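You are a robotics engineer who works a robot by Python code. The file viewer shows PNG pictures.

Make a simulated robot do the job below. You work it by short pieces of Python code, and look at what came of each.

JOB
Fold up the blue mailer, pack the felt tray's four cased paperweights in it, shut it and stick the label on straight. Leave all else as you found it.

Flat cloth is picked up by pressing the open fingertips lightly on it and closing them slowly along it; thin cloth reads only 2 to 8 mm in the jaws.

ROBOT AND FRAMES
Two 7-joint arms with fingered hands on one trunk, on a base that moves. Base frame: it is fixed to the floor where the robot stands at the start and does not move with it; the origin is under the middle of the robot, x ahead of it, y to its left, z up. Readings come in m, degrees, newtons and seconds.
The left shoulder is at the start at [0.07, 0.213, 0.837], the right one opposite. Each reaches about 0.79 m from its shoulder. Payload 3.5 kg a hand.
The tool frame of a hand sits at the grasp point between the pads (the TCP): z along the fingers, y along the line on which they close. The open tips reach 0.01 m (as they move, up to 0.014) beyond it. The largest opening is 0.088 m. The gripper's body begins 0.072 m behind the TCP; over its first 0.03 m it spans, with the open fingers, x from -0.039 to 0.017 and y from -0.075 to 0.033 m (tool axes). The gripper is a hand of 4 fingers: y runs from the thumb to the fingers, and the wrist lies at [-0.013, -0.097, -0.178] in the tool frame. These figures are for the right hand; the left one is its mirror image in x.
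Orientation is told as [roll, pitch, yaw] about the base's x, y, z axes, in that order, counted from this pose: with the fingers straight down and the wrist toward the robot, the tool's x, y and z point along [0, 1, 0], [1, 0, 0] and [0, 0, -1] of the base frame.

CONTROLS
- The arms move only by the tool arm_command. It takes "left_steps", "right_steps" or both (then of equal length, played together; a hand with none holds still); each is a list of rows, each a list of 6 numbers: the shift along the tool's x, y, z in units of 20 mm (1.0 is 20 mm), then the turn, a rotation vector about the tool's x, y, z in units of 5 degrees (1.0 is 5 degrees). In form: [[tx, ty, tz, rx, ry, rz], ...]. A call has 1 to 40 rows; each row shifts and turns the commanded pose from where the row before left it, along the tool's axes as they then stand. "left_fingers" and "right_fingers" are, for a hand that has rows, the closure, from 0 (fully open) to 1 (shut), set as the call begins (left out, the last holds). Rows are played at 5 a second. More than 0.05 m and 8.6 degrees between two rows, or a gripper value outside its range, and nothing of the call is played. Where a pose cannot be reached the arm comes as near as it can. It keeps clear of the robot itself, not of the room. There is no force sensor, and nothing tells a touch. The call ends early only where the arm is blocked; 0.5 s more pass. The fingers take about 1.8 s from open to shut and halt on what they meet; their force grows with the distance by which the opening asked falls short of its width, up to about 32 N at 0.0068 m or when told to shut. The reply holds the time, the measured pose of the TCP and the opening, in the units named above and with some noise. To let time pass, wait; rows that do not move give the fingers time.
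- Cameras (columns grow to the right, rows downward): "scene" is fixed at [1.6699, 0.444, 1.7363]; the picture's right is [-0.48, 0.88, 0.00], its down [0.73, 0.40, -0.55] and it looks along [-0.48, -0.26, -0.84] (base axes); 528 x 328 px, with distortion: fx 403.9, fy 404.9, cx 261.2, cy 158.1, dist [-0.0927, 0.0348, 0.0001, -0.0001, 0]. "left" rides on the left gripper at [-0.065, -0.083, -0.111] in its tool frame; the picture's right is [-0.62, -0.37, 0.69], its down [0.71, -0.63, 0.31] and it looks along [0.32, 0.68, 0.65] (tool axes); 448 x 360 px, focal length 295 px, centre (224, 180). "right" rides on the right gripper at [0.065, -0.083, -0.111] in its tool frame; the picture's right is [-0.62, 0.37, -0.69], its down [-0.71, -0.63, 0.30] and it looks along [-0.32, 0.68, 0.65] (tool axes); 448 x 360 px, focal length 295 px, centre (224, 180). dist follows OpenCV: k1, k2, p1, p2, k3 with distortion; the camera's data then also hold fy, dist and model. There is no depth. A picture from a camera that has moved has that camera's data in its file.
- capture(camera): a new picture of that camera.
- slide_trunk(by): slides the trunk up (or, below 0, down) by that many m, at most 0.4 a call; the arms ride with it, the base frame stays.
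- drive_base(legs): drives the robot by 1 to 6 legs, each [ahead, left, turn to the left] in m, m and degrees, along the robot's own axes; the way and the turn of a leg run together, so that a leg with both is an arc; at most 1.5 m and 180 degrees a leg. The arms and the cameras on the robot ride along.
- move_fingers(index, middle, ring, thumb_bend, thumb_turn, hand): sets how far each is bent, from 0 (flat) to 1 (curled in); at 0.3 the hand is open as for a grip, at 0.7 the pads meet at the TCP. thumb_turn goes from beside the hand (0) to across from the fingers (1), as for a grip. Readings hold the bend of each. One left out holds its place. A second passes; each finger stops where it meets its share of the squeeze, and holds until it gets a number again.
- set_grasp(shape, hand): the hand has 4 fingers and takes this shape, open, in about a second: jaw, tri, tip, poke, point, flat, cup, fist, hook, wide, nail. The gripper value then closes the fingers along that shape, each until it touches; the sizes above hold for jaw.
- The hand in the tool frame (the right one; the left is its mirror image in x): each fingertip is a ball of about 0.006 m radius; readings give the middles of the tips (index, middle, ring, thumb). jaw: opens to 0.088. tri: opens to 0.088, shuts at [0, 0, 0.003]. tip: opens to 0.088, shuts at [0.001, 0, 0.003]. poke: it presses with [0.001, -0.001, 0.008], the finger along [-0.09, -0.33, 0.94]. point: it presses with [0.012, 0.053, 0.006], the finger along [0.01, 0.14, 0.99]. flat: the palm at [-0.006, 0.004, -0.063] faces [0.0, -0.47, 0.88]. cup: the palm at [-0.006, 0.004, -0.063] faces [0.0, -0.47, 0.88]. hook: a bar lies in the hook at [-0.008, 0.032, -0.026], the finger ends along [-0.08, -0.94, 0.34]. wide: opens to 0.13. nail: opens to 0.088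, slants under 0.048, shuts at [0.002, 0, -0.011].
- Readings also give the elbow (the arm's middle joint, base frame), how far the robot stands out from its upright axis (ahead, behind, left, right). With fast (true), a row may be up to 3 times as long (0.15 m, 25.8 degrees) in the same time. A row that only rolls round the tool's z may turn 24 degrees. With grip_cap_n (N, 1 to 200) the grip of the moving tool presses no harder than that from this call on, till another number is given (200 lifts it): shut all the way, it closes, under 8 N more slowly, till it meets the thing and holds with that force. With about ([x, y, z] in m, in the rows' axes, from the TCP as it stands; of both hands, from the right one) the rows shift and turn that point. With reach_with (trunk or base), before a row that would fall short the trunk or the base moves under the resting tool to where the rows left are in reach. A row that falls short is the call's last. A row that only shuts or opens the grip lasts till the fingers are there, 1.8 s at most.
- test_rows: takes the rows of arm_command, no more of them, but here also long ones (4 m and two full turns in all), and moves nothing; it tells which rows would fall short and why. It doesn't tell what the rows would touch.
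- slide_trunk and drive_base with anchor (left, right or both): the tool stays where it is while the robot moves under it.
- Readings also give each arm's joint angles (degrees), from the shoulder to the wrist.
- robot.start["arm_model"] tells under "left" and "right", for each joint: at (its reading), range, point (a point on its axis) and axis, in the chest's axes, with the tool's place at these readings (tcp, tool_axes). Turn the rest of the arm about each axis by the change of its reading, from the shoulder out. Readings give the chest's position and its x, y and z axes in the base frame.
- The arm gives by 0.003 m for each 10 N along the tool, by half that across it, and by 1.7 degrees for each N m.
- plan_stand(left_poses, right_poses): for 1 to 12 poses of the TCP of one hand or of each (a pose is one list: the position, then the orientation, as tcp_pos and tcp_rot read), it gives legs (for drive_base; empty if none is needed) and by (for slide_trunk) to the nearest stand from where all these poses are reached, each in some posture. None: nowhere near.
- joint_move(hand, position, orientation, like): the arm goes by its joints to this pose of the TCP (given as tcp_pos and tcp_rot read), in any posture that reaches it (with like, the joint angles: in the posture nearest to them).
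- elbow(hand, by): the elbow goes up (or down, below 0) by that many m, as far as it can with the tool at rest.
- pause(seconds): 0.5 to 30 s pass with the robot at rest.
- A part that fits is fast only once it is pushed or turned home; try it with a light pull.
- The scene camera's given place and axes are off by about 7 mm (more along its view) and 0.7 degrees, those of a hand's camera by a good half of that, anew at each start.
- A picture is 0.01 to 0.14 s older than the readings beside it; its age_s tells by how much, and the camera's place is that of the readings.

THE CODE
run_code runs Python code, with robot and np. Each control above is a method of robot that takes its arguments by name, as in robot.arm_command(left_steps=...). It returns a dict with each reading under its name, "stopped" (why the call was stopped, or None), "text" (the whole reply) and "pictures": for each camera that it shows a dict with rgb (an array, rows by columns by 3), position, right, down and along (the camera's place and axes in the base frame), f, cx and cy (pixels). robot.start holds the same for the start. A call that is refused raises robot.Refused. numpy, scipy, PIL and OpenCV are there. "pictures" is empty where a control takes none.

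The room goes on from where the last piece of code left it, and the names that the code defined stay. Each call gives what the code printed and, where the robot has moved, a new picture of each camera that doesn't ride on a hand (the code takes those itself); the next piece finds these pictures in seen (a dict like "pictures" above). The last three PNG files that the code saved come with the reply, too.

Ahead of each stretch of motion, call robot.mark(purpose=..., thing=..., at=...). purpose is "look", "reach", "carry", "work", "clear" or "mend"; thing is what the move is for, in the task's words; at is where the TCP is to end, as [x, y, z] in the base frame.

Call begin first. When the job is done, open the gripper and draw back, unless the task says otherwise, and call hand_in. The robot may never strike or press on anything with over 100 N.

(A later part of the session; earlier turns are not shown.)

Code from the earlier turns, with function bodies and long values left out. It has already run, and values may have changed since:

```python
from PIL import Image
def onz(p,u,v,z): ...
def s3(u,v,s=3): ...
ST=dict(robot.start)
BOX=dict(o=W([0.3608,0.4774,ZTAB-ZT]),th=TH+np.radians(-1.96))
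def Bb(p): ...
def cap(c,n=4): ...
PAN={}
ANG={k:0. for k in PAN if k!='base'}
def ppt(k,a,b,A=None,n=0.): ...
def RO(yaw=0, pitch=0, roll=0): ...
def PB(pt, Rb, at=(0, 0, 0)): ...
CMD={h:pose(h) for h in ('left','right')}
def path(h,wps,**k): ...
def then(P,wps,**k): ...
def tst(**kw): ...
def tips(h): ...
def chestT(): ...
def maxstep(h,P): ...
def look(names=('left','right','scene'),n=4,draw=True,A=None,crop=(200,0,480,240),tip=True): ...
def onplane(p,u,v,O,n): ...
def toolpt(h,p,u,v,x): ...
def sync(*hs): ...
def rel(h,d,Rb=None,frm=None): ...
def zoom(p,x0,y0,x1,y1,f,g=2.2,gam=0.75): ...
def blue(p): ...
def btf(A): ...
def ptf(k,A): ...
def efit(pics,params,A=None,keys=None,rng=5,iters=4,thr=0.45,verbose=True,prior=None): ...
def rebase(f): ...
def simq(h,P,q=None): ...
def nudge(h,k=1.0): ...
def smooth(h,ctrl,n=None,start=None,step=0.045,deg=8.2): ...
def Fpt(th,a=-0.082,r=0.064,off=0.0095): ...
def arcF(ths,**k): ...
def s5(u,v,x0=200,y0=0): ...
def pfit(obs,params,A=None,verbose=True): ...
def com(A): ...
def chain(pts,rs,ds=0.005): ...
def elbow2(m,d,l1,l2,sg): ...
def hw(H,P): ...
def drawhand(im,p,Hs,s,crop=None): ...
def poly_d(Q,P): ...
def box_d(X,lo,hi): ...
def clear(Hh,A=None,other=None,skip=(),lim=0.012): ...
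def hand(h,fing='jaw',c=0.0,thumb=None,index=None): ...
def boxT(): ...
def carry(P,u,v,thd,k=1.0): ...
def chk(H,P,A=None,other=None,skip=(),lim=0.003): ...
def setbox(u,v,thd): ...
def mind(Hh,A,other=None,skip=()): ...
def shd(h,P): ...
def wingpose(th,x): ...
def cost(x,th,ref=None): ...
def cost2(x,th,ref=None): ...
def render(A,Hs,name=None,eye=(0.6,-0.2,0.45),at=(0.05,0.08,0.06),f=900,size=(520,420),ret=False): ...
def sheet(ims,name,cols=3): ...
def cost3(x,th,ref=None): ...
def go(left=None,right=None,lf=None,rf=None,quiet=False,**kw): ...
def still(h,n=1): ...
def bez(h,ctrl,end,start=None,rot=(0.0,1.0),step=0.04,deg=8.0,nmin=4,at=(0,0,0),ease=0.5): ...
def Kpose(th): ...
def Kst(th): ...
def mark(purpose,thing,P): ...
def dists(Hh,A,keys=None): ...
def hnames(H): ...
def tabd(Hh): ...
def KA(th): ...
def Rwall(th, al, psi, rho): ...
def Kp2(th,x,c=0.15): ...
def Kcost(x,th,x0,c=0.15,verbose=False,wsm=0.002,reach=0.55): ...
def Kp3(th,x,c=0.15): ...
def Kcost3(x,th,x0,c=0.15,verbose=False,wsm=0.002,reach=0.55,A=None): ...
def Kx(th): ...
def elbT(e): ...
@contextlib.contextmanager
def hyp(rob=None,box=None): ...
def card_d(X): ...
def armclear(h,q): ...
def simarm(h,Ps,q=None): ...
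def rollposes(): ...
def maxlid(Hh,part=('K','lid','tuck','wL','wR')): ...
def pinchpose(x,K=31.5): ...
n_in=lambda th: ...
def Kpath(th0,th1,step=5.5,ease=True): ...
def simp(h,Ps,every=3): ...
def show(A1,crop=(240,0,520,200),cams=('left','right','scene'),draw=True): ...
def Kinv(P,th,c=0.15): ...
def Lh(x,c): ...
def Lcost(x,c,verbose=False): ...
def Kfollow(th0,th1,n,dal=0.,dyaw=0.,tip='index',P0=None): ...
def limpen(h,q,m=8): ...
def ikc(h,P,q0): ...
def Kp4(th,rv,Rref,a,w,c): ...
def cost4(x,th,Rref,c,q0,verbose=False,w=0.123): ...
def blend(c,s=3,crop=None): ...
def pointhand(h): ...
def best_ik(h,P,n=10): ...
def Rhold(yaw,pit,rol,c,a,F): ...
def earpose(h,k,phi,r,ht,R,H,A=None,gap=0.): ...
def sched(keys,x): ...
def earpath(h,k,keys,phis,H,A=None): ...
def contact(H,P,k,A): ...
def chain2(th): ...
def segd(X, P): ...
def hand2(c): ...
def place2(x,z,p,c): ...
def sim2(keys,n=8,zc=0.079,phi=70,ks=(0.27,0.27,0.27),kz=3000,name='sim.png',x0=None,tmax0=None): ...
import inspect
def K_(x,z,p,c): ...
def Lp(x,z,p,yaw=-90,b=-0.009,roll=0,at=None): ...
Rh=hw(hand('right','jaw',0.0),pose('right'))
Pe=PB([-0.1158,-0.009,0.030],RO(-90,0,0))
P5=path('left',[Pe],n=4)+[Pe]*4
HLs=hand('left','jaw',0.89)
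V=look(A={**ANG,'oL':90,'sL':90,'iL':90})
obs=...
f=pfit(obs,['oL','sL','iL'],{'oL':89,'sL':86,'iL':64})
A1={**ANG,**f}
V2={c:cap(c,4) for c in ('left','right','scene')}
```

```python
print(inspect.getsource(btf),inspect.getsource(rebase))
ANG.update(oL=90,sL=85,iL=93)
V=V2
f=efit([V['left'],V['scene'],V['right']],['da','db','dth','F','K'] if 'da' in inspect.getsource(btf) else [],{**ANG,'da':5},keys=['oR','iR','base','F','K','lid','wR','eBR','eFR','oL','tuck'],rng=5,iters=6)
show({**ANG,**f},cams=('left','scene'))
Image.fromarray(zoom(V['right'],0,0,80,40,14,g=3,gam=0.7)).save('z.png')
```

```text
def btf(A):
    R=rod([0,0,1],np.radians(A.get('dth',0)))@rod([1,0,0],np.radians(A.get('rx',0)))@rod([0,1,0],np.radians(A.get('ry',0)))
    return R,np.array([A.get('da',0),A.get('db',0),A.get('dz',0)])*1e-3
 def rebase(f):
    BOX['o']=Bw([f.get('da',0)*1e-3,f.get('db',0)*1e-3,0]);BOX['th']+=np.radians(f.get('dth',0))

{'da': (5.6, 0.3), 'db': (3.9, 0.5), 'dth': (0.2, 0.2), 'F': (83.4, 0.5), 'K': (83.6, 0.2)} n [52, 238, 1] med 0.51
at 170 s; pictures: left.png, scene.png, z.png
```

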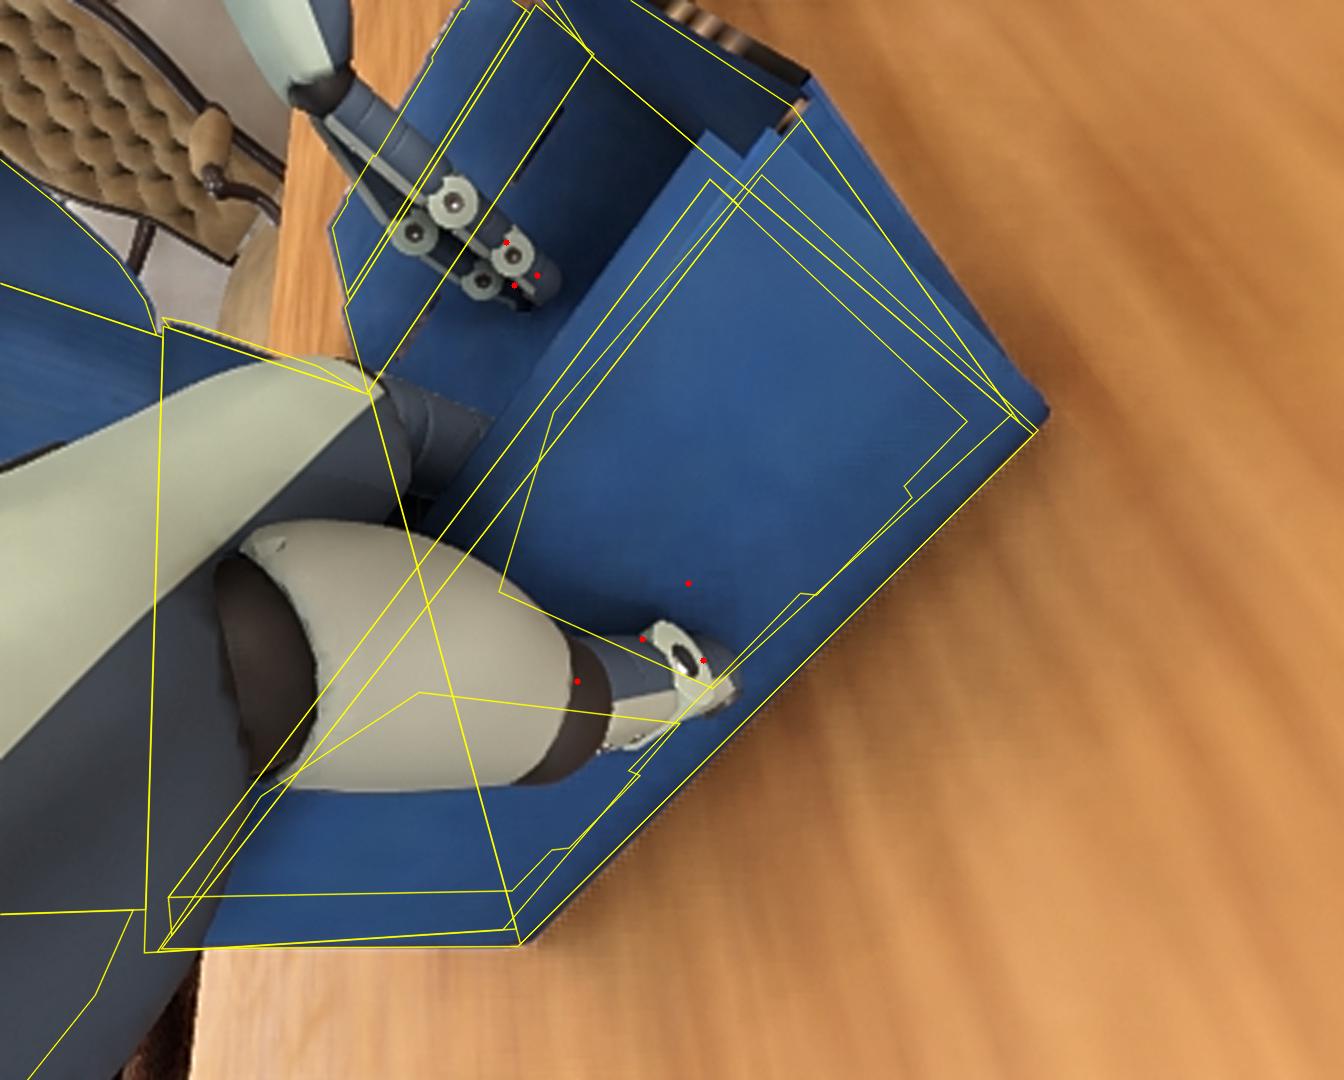

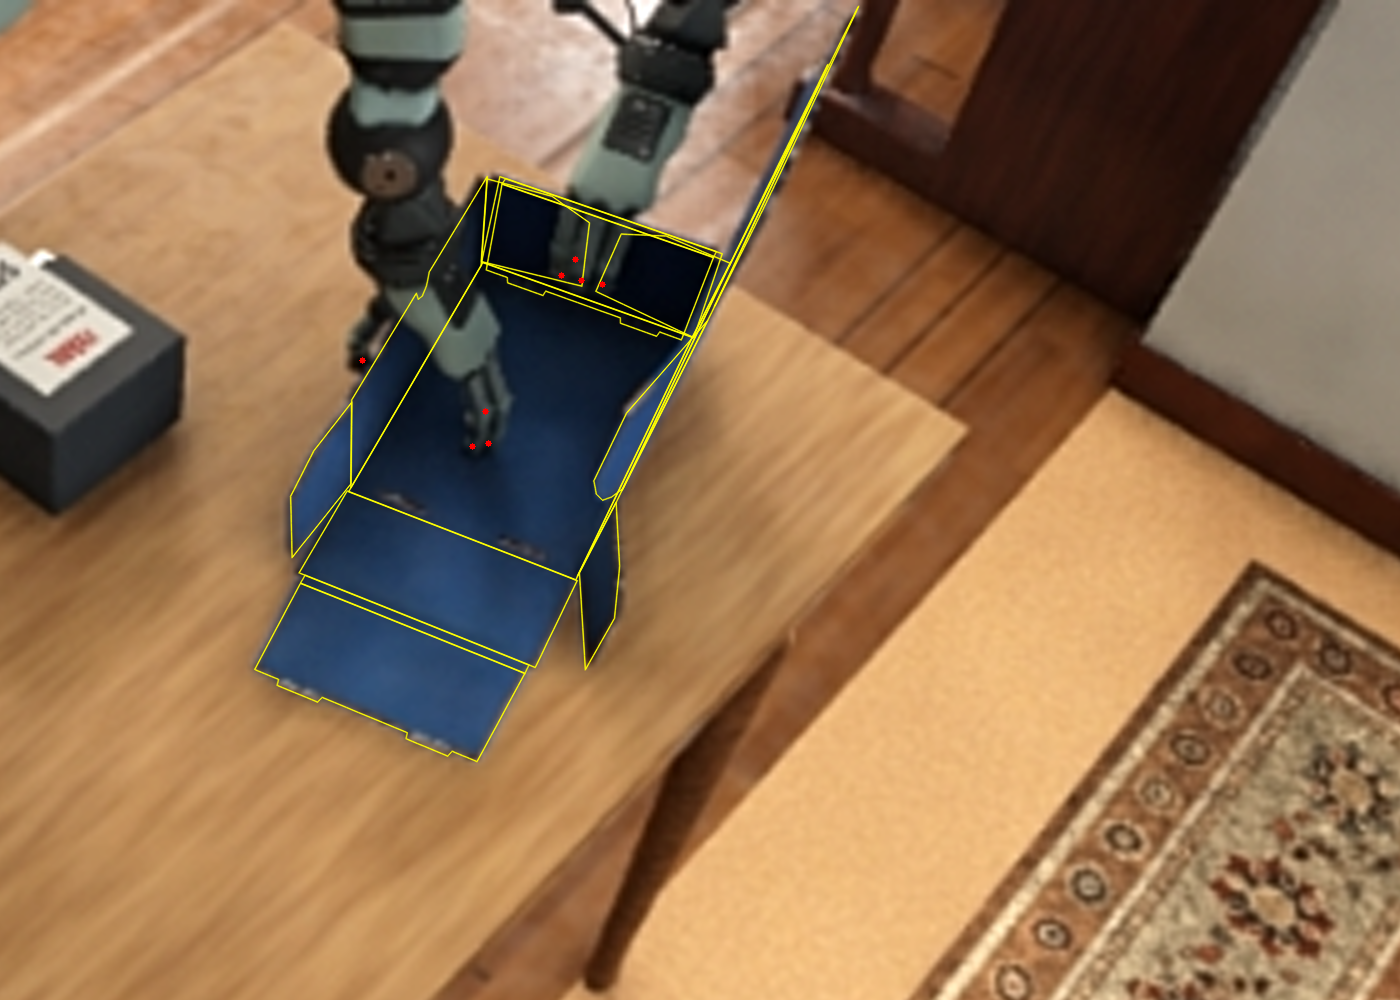

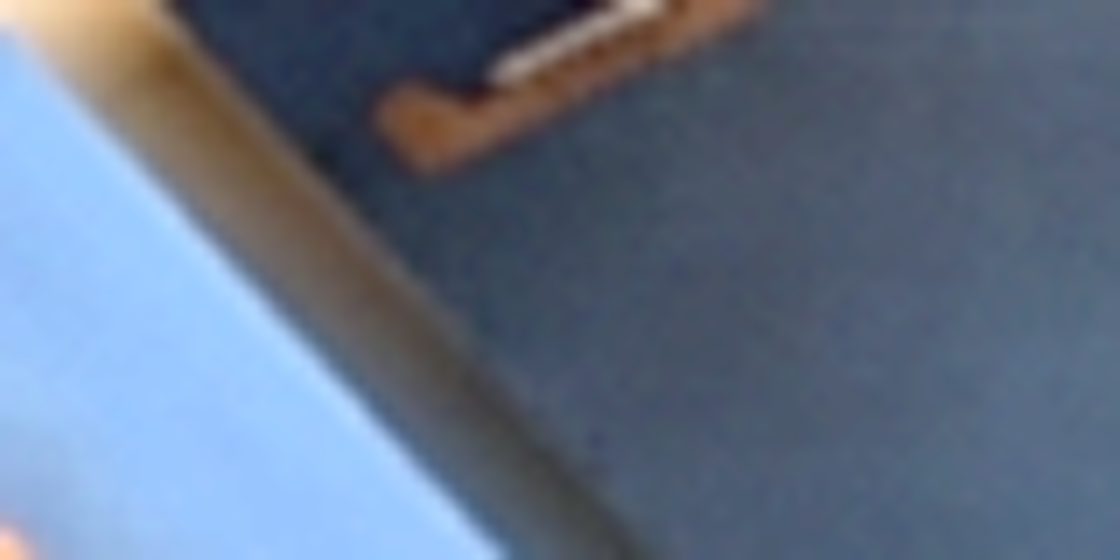

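```python
Pe=PB([-0.1190,-0.009,0.0235],RO(-90,0,0))
P6=path('left',[Pe],n=4)+[Pe]*1
mark('work','left inner wall of the blue mailer',P6)
go(left=P6)
print(ST['left_bend'],ST['left_fingertips'])
V={c:cap(c,4) for c in ('left','right','scene')}
f=efit([V['left'],V['scene'],V['right']],['da','db','dth','F','K'],{**ANG,**f},keys=['oR','iR','base','F','K','lid','wR','eBR','eFR','oL','tuck'],rng=5,iters=6)
show({**ANG,**f},cams=('left',))
sheet([zoom(V['right'],0,0,80,60,10,g=3,gam=0.7),zoom(V['scene'],325,15,405,75,10,g=2.5)],'z.png',cols=2)
```

```text
left tcp [-0.1223 -0.0093  0.0279] err mm [-3.3 -0.3  4.4] deg [ 0.3  0.2 -0.4] gap 0.0099 bend [0.58, 0.58, 0.58, 0.7, 1.0] 
   tips [[-101.9, -15.0, 24.4], [-103.0, -1.1, 24.7], [-101.8, 13.3, 29.0], [-118.3, -11.2, 26.5]] q [103.5, 44.0, 31.5, 103.0, 8.5, -19.5, -119.2] elbow [-0.35 -0.12  0.44]
right tcp [ 0.0455 -0.0743  0.0357] err mm [ 1.8 -0.1  3.2] deg [ 3.1 -0.5 -0. ] gap 0.0738 bend [0.2, 0.15, 0.2, 0.48, 1.0] 
   tips [[33.8, -17.5, 16.3], [53.4, -6.5, 10.7], [65.5, -13.8, 15.3], [58.1, -96.7, 44.8]] q [112.6, -11.9, 36.9, 112.9, 30.0, 13.4, 20.6] elbow [ 0.2 -0.1  0.5]
t 171.3 chest z 1.1888
[0.58, 0.58, 0.58, 0.7, 1.0] [[-0.0055, 0.0204, 0.0034], [0.0084, 0.0192, 0.0032], [0.0228, 0.0203, -0.0011], [-0.0018, 0.004, 0.0014]]
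{'da': (6.8, 0.2), 'db': (4.8, 0.4), 'dth': (-0.2, 0.1), 'F': (84.3, 0.4), 'K': (83.7, 0.2)} n [52, 227, 0] med 0.32
at 171 s; pictures: scene, left.png, z.png
```

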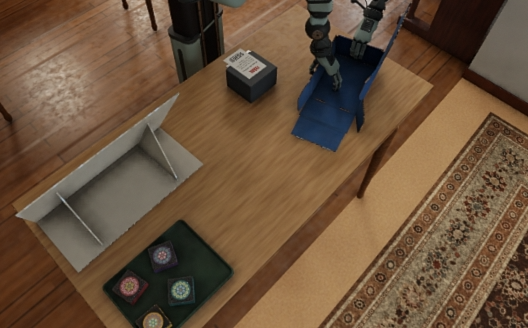

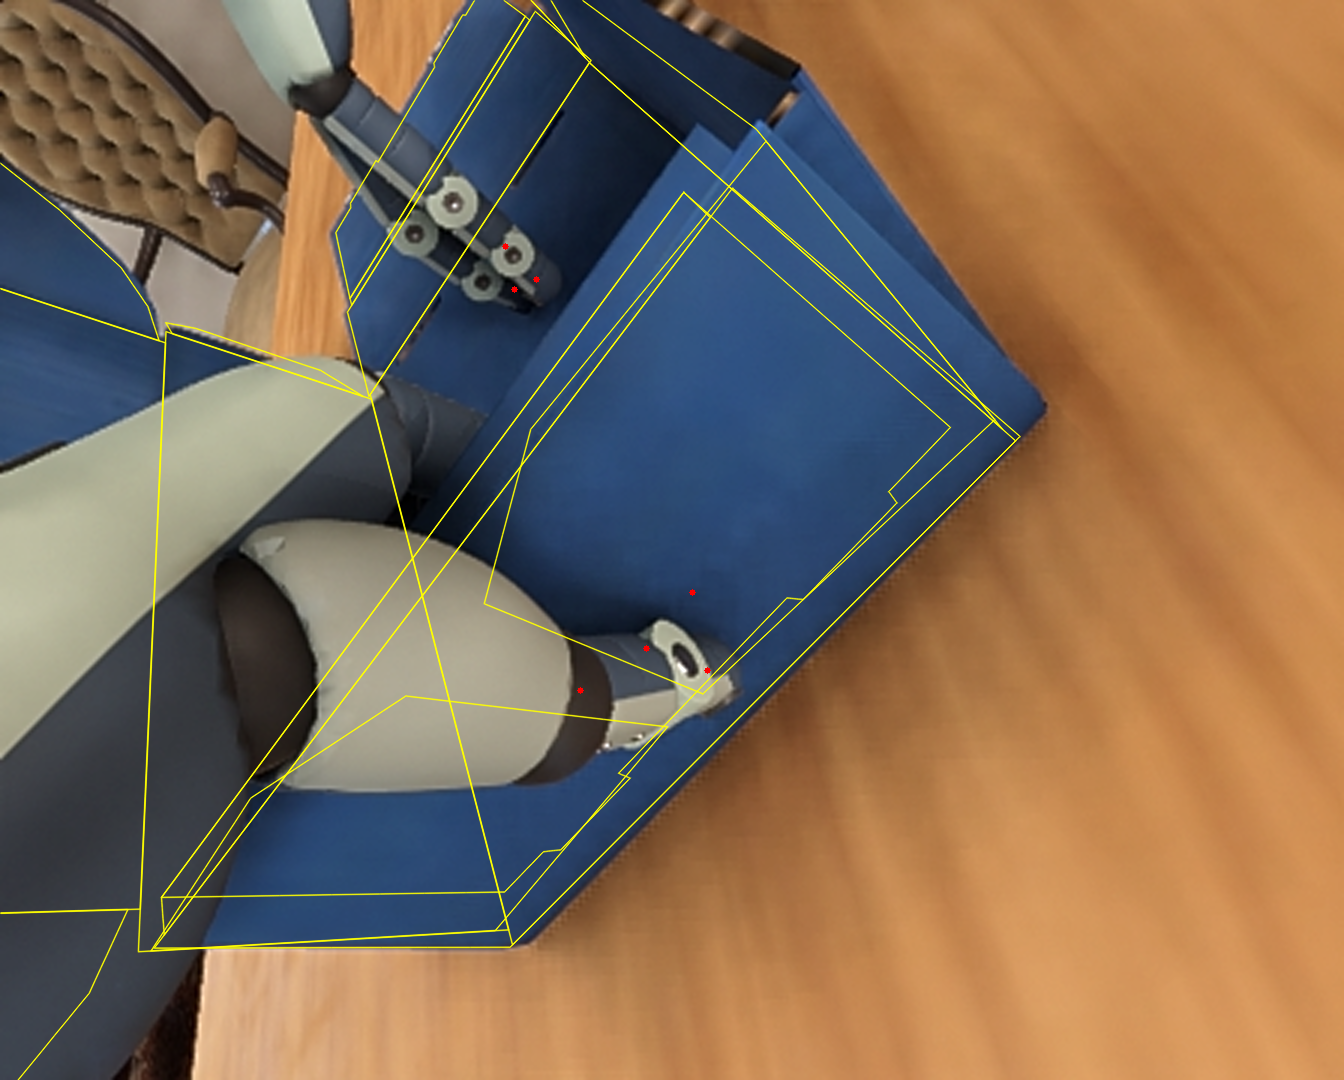

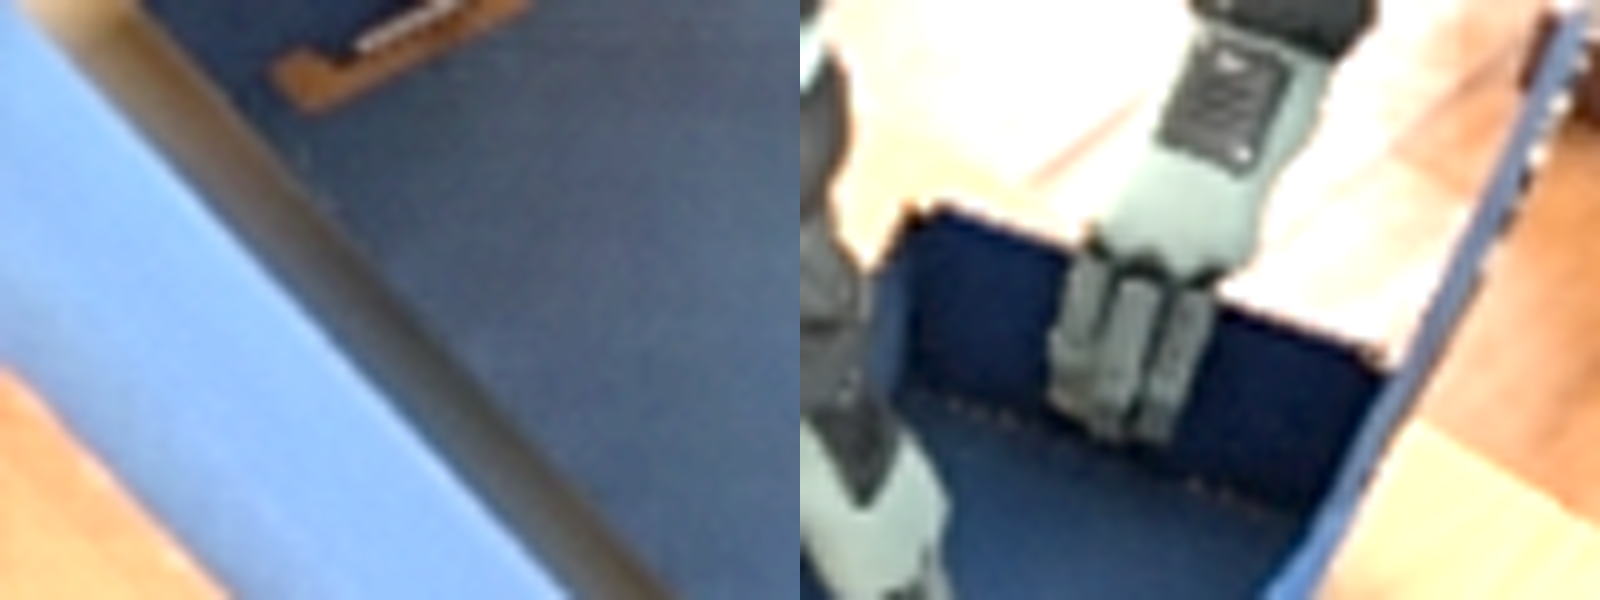

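```python
V0=V
piv=np.array([0,0.010,0.004])
p0,R0_=PB([-0.1228,-0.009,0.0245],RO(-90,0,0));pv=Bb(p0+R0_@piv)
Pe=PB(pv,RO(-90,-12,0),piv)
P7=path('left',[Pe],n=4,at=piv)+[Pe]
if tst(left=P7):
    mark('work','left inner wall of the blue mailer',P7)
    go(left=P7)
    print(ST['left_bend'],ST['left_fingertips'])
    V={c:cap(c,4) for c in ('left','right','scene')}
    Image.fromarray(zoom(V['left'],0,0,448,360,3,g=1.5)).save('left.png')
    sheet([zoom(V0['right'],0,0,80,60,10,g=3,gam=0.7),zoom(V['right'],0,0,80,60,10,g=3,gam=0.7),zoom(V0['scene'],325,15,405,75,10,g=2.5),zoom(V['scene'],325,15,405,75,10,g=2.5)],'z.png',cols=2)
```

```text
every row is in reach
left tcp [-0.1214 -0.0085  0.0308] err mm [0.4 0.5 4.3] deg [ 0.7 -0.7 -0.3] gap 0.0108 bend [0.58, 0.58, 0.59, 0.7, 1.0] 
   tips [[-102.0, -14.0, 23.4], [-102.7, -0.5, 24.7], [-101.7, 13.5, 28.7], [-119.1, -9.8, 29.3]] q [107.5, 36.8, 30.8, 106.2, 16.3, -11.7, -112.8] elbow [-0.32 -0.1   0.46]
right tcp [ 0.0458 -0.0752  0.0338] err mm [ 2.1 -1.   1.3] deg [ 3.  -0.4  0.1] gap 0.0738 bend [0.2, 0.15, 0.2, 0.48, 1.0] 
   tips [[34.1, -18.4, 14.4], [53.6, -7.4, 8.7], [65.7, -14.7, 13.3], [58.5, -97.6, 42.9]] q [112.7, -12.0, 37.1, 112.9, 30.1, 13.3, 20.7] elbow [ 0.19 -0.09  0.5 ]
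t 172.5 chest z 1.1884
[0.58, 0.58, 0.59, 0.7, 1.0] [[-0.0055, 0.0204, 0.0034], [0.008, 0.0195, 0.0024], [0.022, 0.0196, -0.0015], [-0.0013, 0.0025, 0.001]]
at 172 s; pictures: scene, left.png, z.png
```

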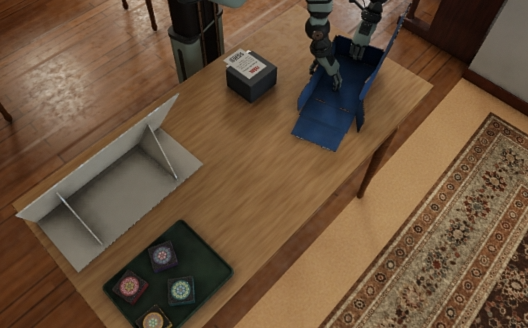

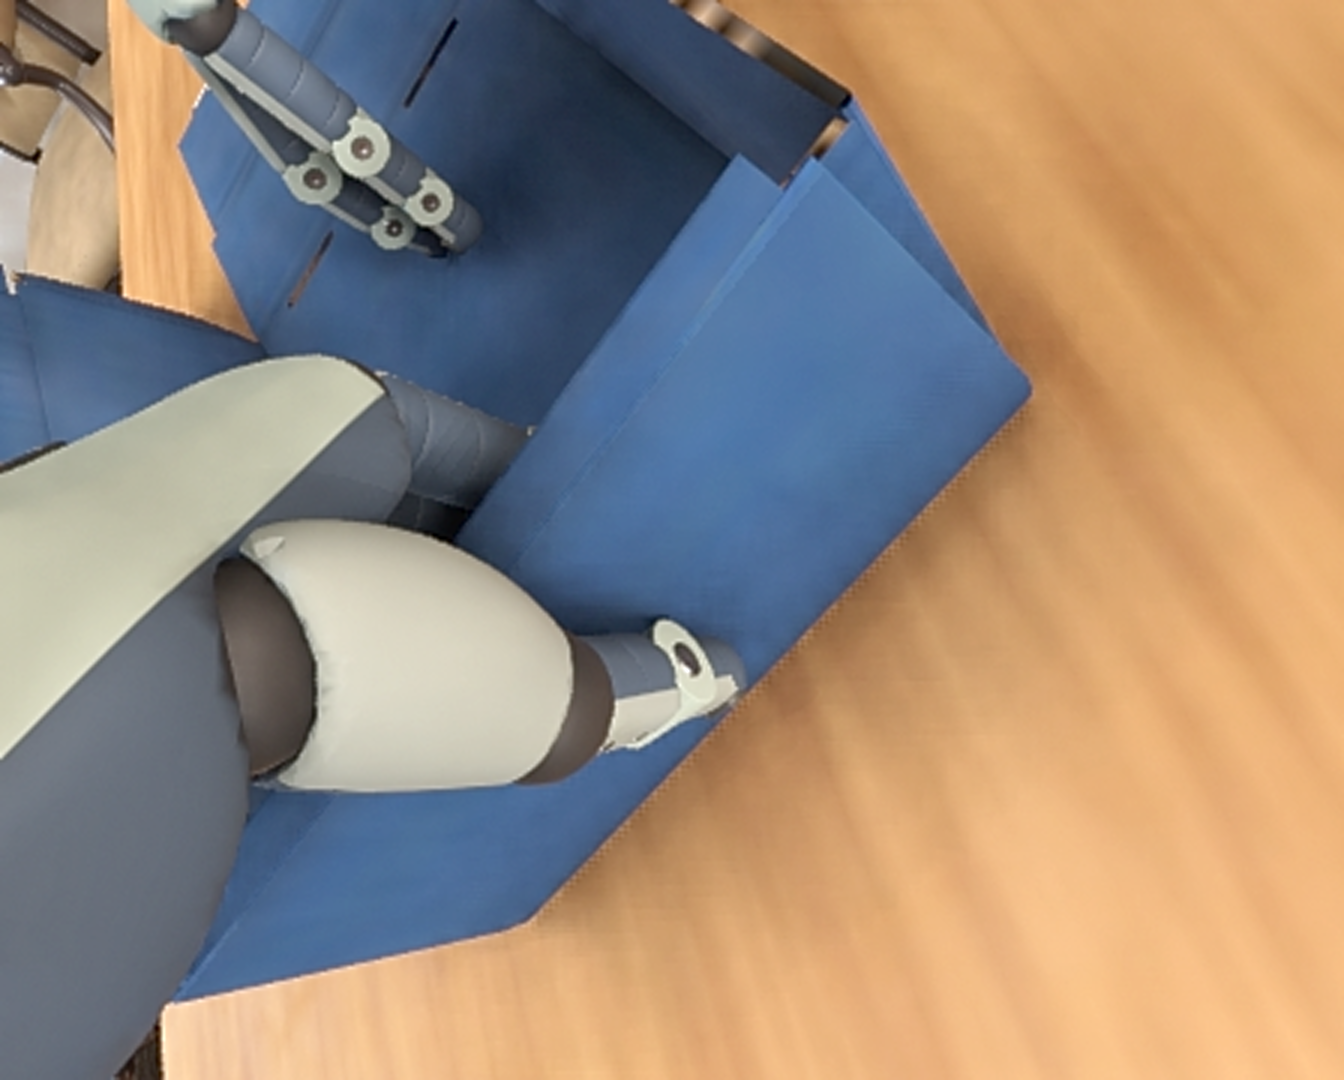

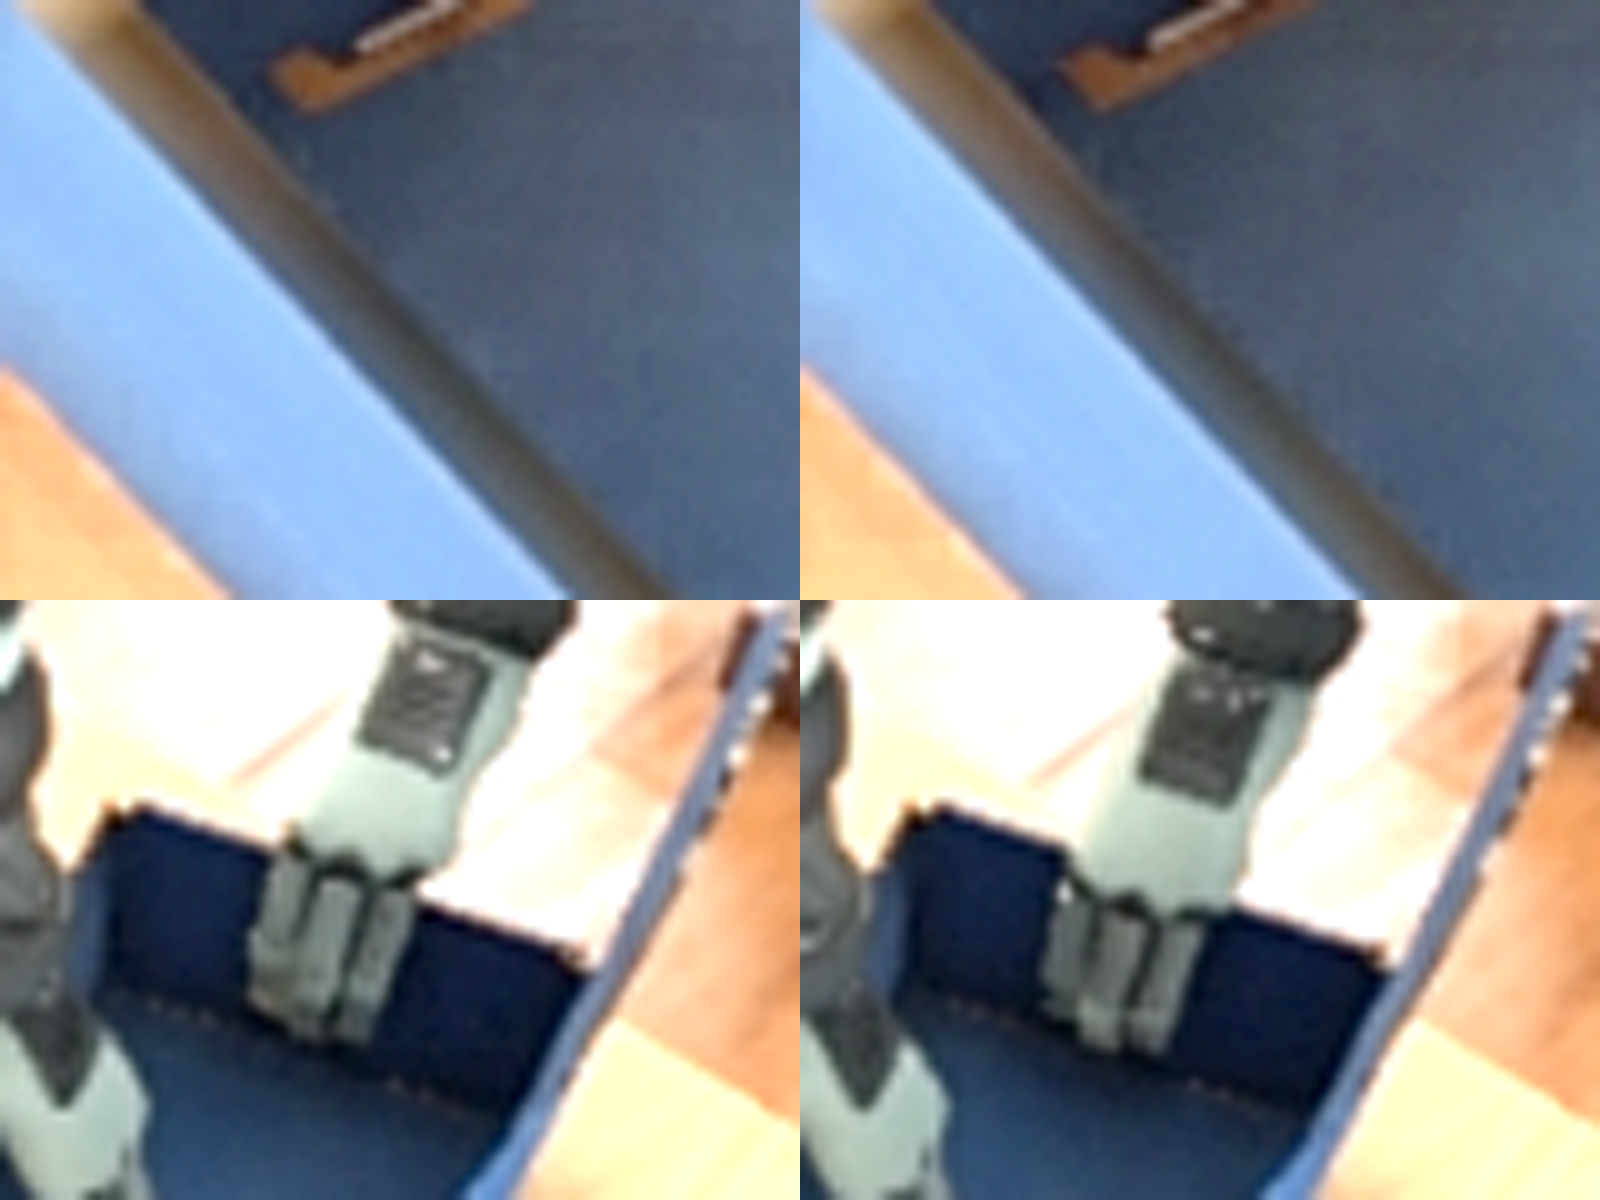

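```python
pr=cap('right',16);print(Bb(pr['position']))
Z=zoom(pr,10,0,70,25,22,g=3.5,gam=0.75);Image.fromarray(Z).save('z.png')
def zuv(u,v,x0=10,y0=0,s=22): return (x0+(u+.5)/s-.5,y0+(v+.5)/s-.5)
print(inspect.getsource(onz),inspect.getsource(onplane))
V['right']=pr
pl=cap('left',8);V['left']=pl
obs=[(pl,'oL',(-0.1188,-0.077),s3(1030,384)),(pl,'oL',(-0.1188,0.077),s3(527,920)),(pl,'oL',(-0.1935,-0.077),s3(812,160)),(pl,'iL',(-0.2005,-0.073),s3(742,158)),(pl,'F',(-0.1152,-0.151),s3(850,100)),(pl,'iR',(0.2727,0.0705),s3(180,146)),(pl,'oR',(0.1935,0.077),s3(213,248)),(pl,'K',(0.1152,0.151),s3(17,277))]
print(PAN['K'][2])
f=pfit(obs,['da','db','dth','oL','sL','F','K'],{'da':7,'db':2})
show({**ANG,**f},cams=('left',))
```

```text
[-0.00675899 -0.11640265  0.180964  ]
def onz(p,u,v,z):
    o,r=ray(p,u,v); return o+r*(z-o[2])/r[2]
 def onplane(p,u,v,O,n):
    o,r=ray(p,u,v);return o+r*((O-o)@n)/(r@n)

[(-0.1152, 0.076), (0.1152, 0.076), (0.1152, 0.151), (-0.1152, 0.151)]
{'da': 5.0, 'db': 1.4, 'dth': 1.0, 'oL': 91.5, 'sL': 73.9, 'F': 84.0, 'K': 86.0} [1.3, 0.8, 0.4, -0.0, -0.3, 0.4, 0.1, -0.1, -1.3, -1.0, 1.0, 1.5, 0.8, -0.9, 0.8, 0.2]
at 172 s; pictures: z.png, left.png
```

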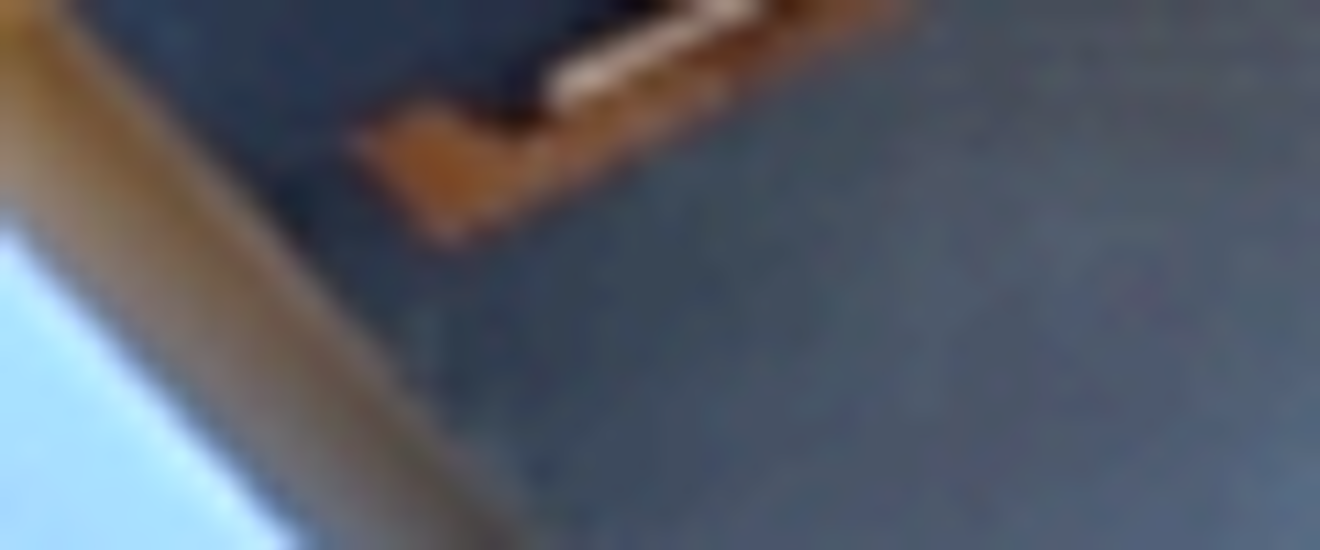

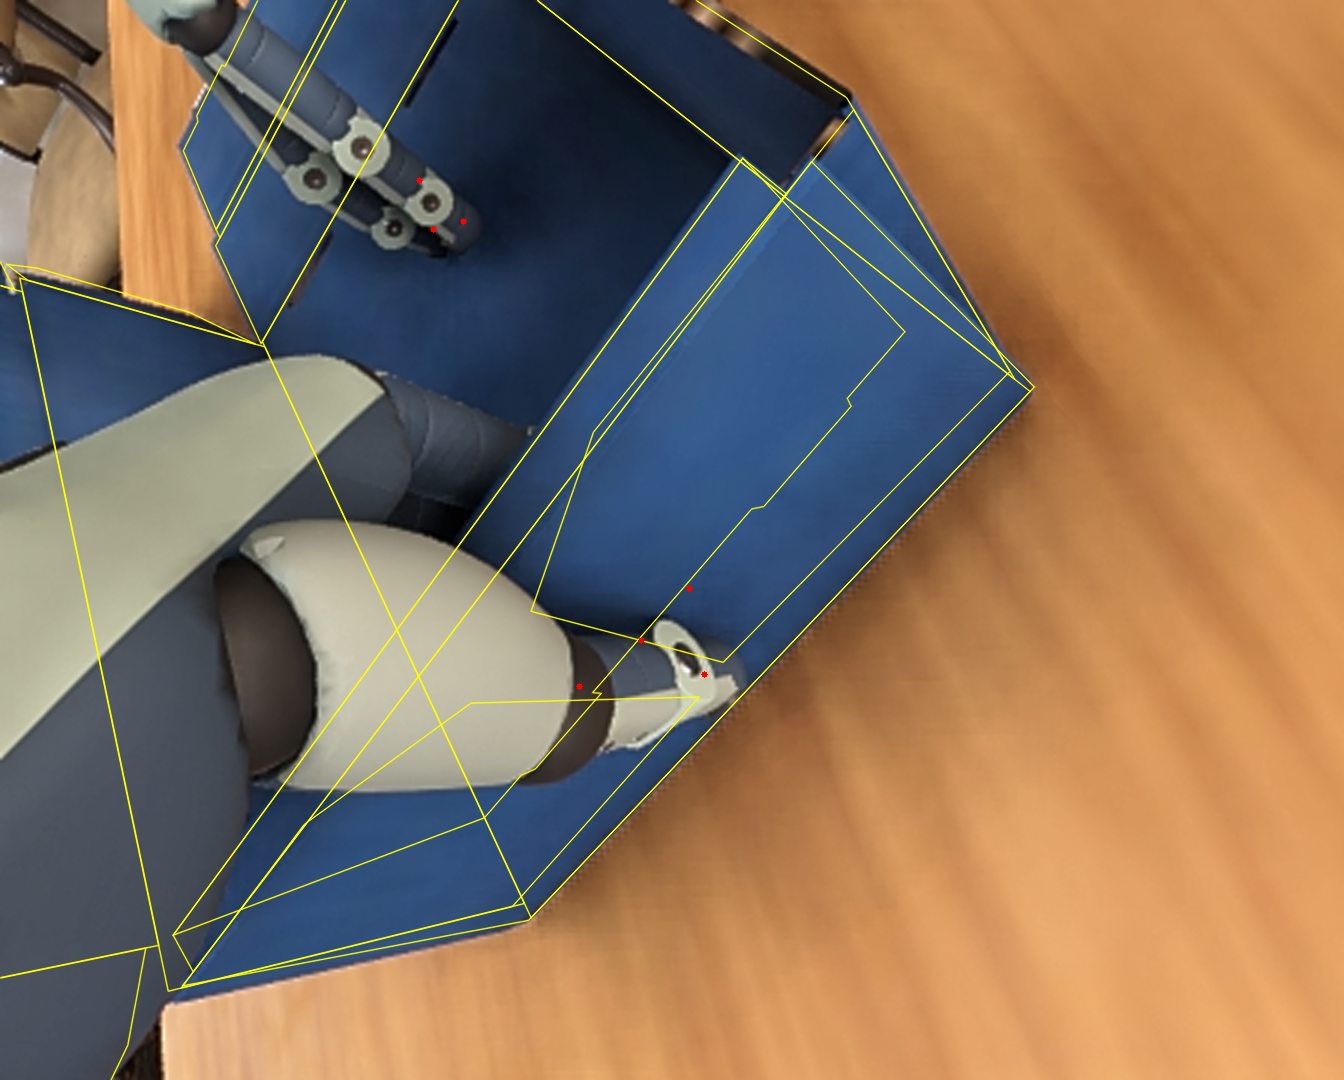

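```python
zt=BOX['o'][2]
for nm,(u,v) in dict(rimL=(455,250),rimR=(915,10),farL=(350,145),sh=(430,98),tabL=(530,140),tabR=(775,8),barbL=(555,95)).items():
    print(nm,[ (Bb(onz(pr,*zuv(u,v),zt+z))*1000).round(1)[:2].tolist() for z in (0,0.0025)])
# the right slots for comparison (left camera)
sheet([zoom(pl,120,0,170,45,14,g=2.5),zoom(pl,80,65,130,110,14,g=2.5)],'z.png',cols=2)
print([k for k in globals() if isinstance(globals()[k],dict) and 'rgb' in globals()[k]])
import glob;print(glob.glob('*.png')+glob.glob('*.npz')+glob.glob('*.pkl'))
```

```text
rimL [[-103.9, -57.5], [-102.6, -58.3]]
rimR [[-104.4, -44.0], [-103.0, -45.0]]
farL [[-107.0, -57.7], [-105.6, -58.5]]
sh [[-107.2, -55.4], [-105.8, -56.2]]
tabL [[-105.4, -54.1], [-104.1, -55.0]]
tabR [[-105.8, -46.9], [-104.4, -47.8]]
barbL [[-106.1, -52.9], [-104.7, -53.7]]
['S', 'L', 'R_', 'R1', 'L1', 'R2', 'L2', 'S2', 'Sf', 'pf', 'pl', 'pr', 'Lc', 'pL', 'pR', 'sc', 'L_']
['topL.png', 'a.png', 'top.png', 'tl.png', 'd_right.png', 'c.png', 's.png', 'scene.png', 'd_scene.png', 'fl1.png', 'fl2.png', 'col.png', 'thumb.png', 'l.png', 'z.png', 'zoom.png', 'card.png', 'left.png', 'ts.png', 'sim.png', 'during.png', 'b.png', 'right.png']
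at 172 s; pictures: z.png
```

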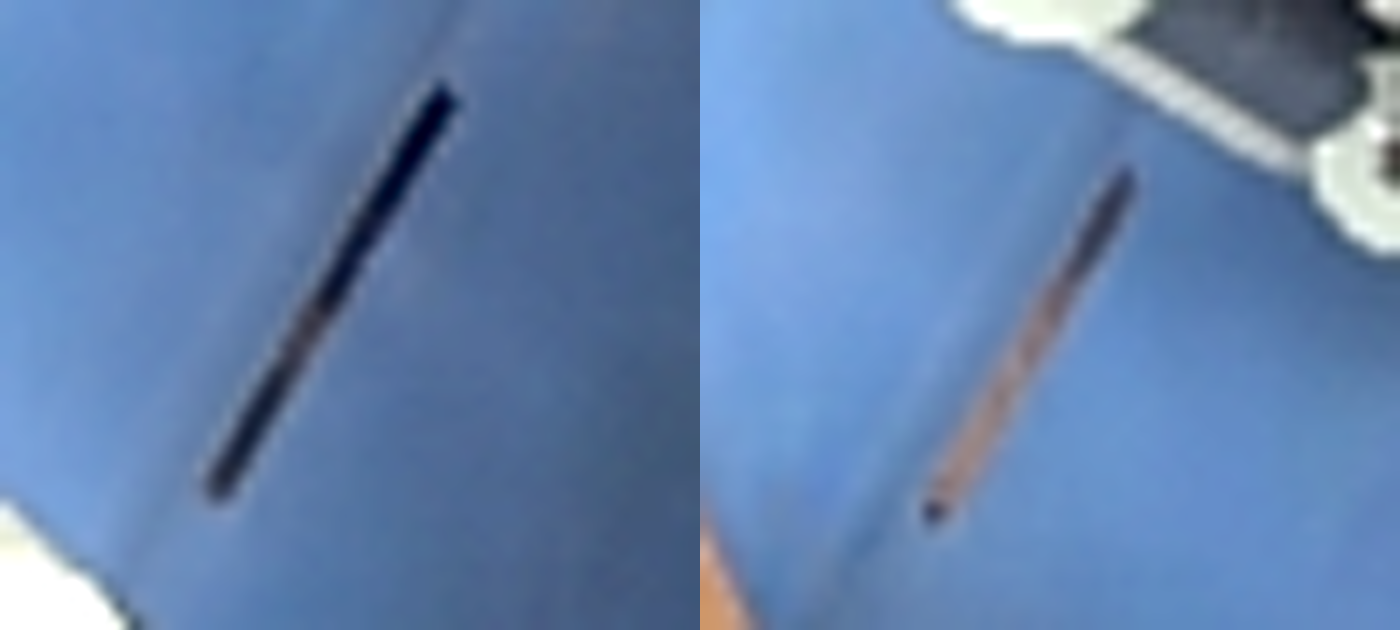

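```python
rebase({'da':5.3,'db':1.5,'dth':0.7});ANG.update(oL=90,sL=88,iL=92,F=84,K=84.5,eFL=90,eBL=90)
print(Bb(CMD['left'][0]),tips('left'))
Pm=PB([-0.1225,-0.010,0.033],RO(-90,-9,0));Pe=PB([-0.1153,-0.009,0.058],RO(-90,0,0))
P8=[CMD['left']]+path('left',[Pm],n=2);P8=then(P8,[Pe],n=4)
mark('work','left side wall of the blue mailer',P8)
V0=V
go(left=P8,lf=0.45)
V={c:cap(c,8) for c in ('left','right','scene')}
show(ANG,cams=('left',))
sheet([zoom(V0['right'],0,0,80,60,10,g=3,gam=0.7),zoom(V['right'],0,0,80,60,10,g=3,gam=0.7),zoom(V0['scene'],325,15,405,75,10,g=2.5),zoom(V['scene'],325,15,405,75,10,g=2.5)],'z.png',cols=2)
```

```text
[-0.12716863 -0.00894705  0.02649171] [[-0.10752294 -0.0141549   0.02340297]
 [-0.10798387 -0.00066013  0.02472159]
 [-0.10688828  0.01327691  0.02869383]
 [-0.12453412 -0.00974025  0.02931402]]
left tcp [-0.1144 -0.0095  0.0583] err mm [ 0.9 -0.5  0.3] deg [ 0.4 -0.1 -0.2] gap 0.0545 bend [0.42, 0.43, 0.48, 0.48, 1.0] 
   tips [[-78.6, -14.6, 54.5], [-79.1, -0.1, 55.5], [-83.4, 13.6, 58.7], [-145.0, -9.7, 55.6]] q [109.4, 45.1, 32.1, 108.0, 11.4, -18.6, -115.6] elbow [-0.36 -0.13  0.45]
right tcp [ 0.0393 -0.0768  0.0339] err mm [ 1.8 -0.6  1.4] deg [ 3.  -0.4  0.1] gap 0.0738 bend [0.2, 0.15, 0.2, 0.48, 1.0] 
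   tips [[28.2, -19.8, 14.5], [47.9, -9.0, 8.8], [60.0, -16.5, 13.4], [51.7, -99.4, 43.0]] q [113.5, -11.8, 37.5, 113.5, 30.3, 12.9, 21.0] elbow [ 0.19 -0.1   0.5 ]
t 176.1 chest z 1.185
at 176 s; pictures: scene, left.png, z.png
```

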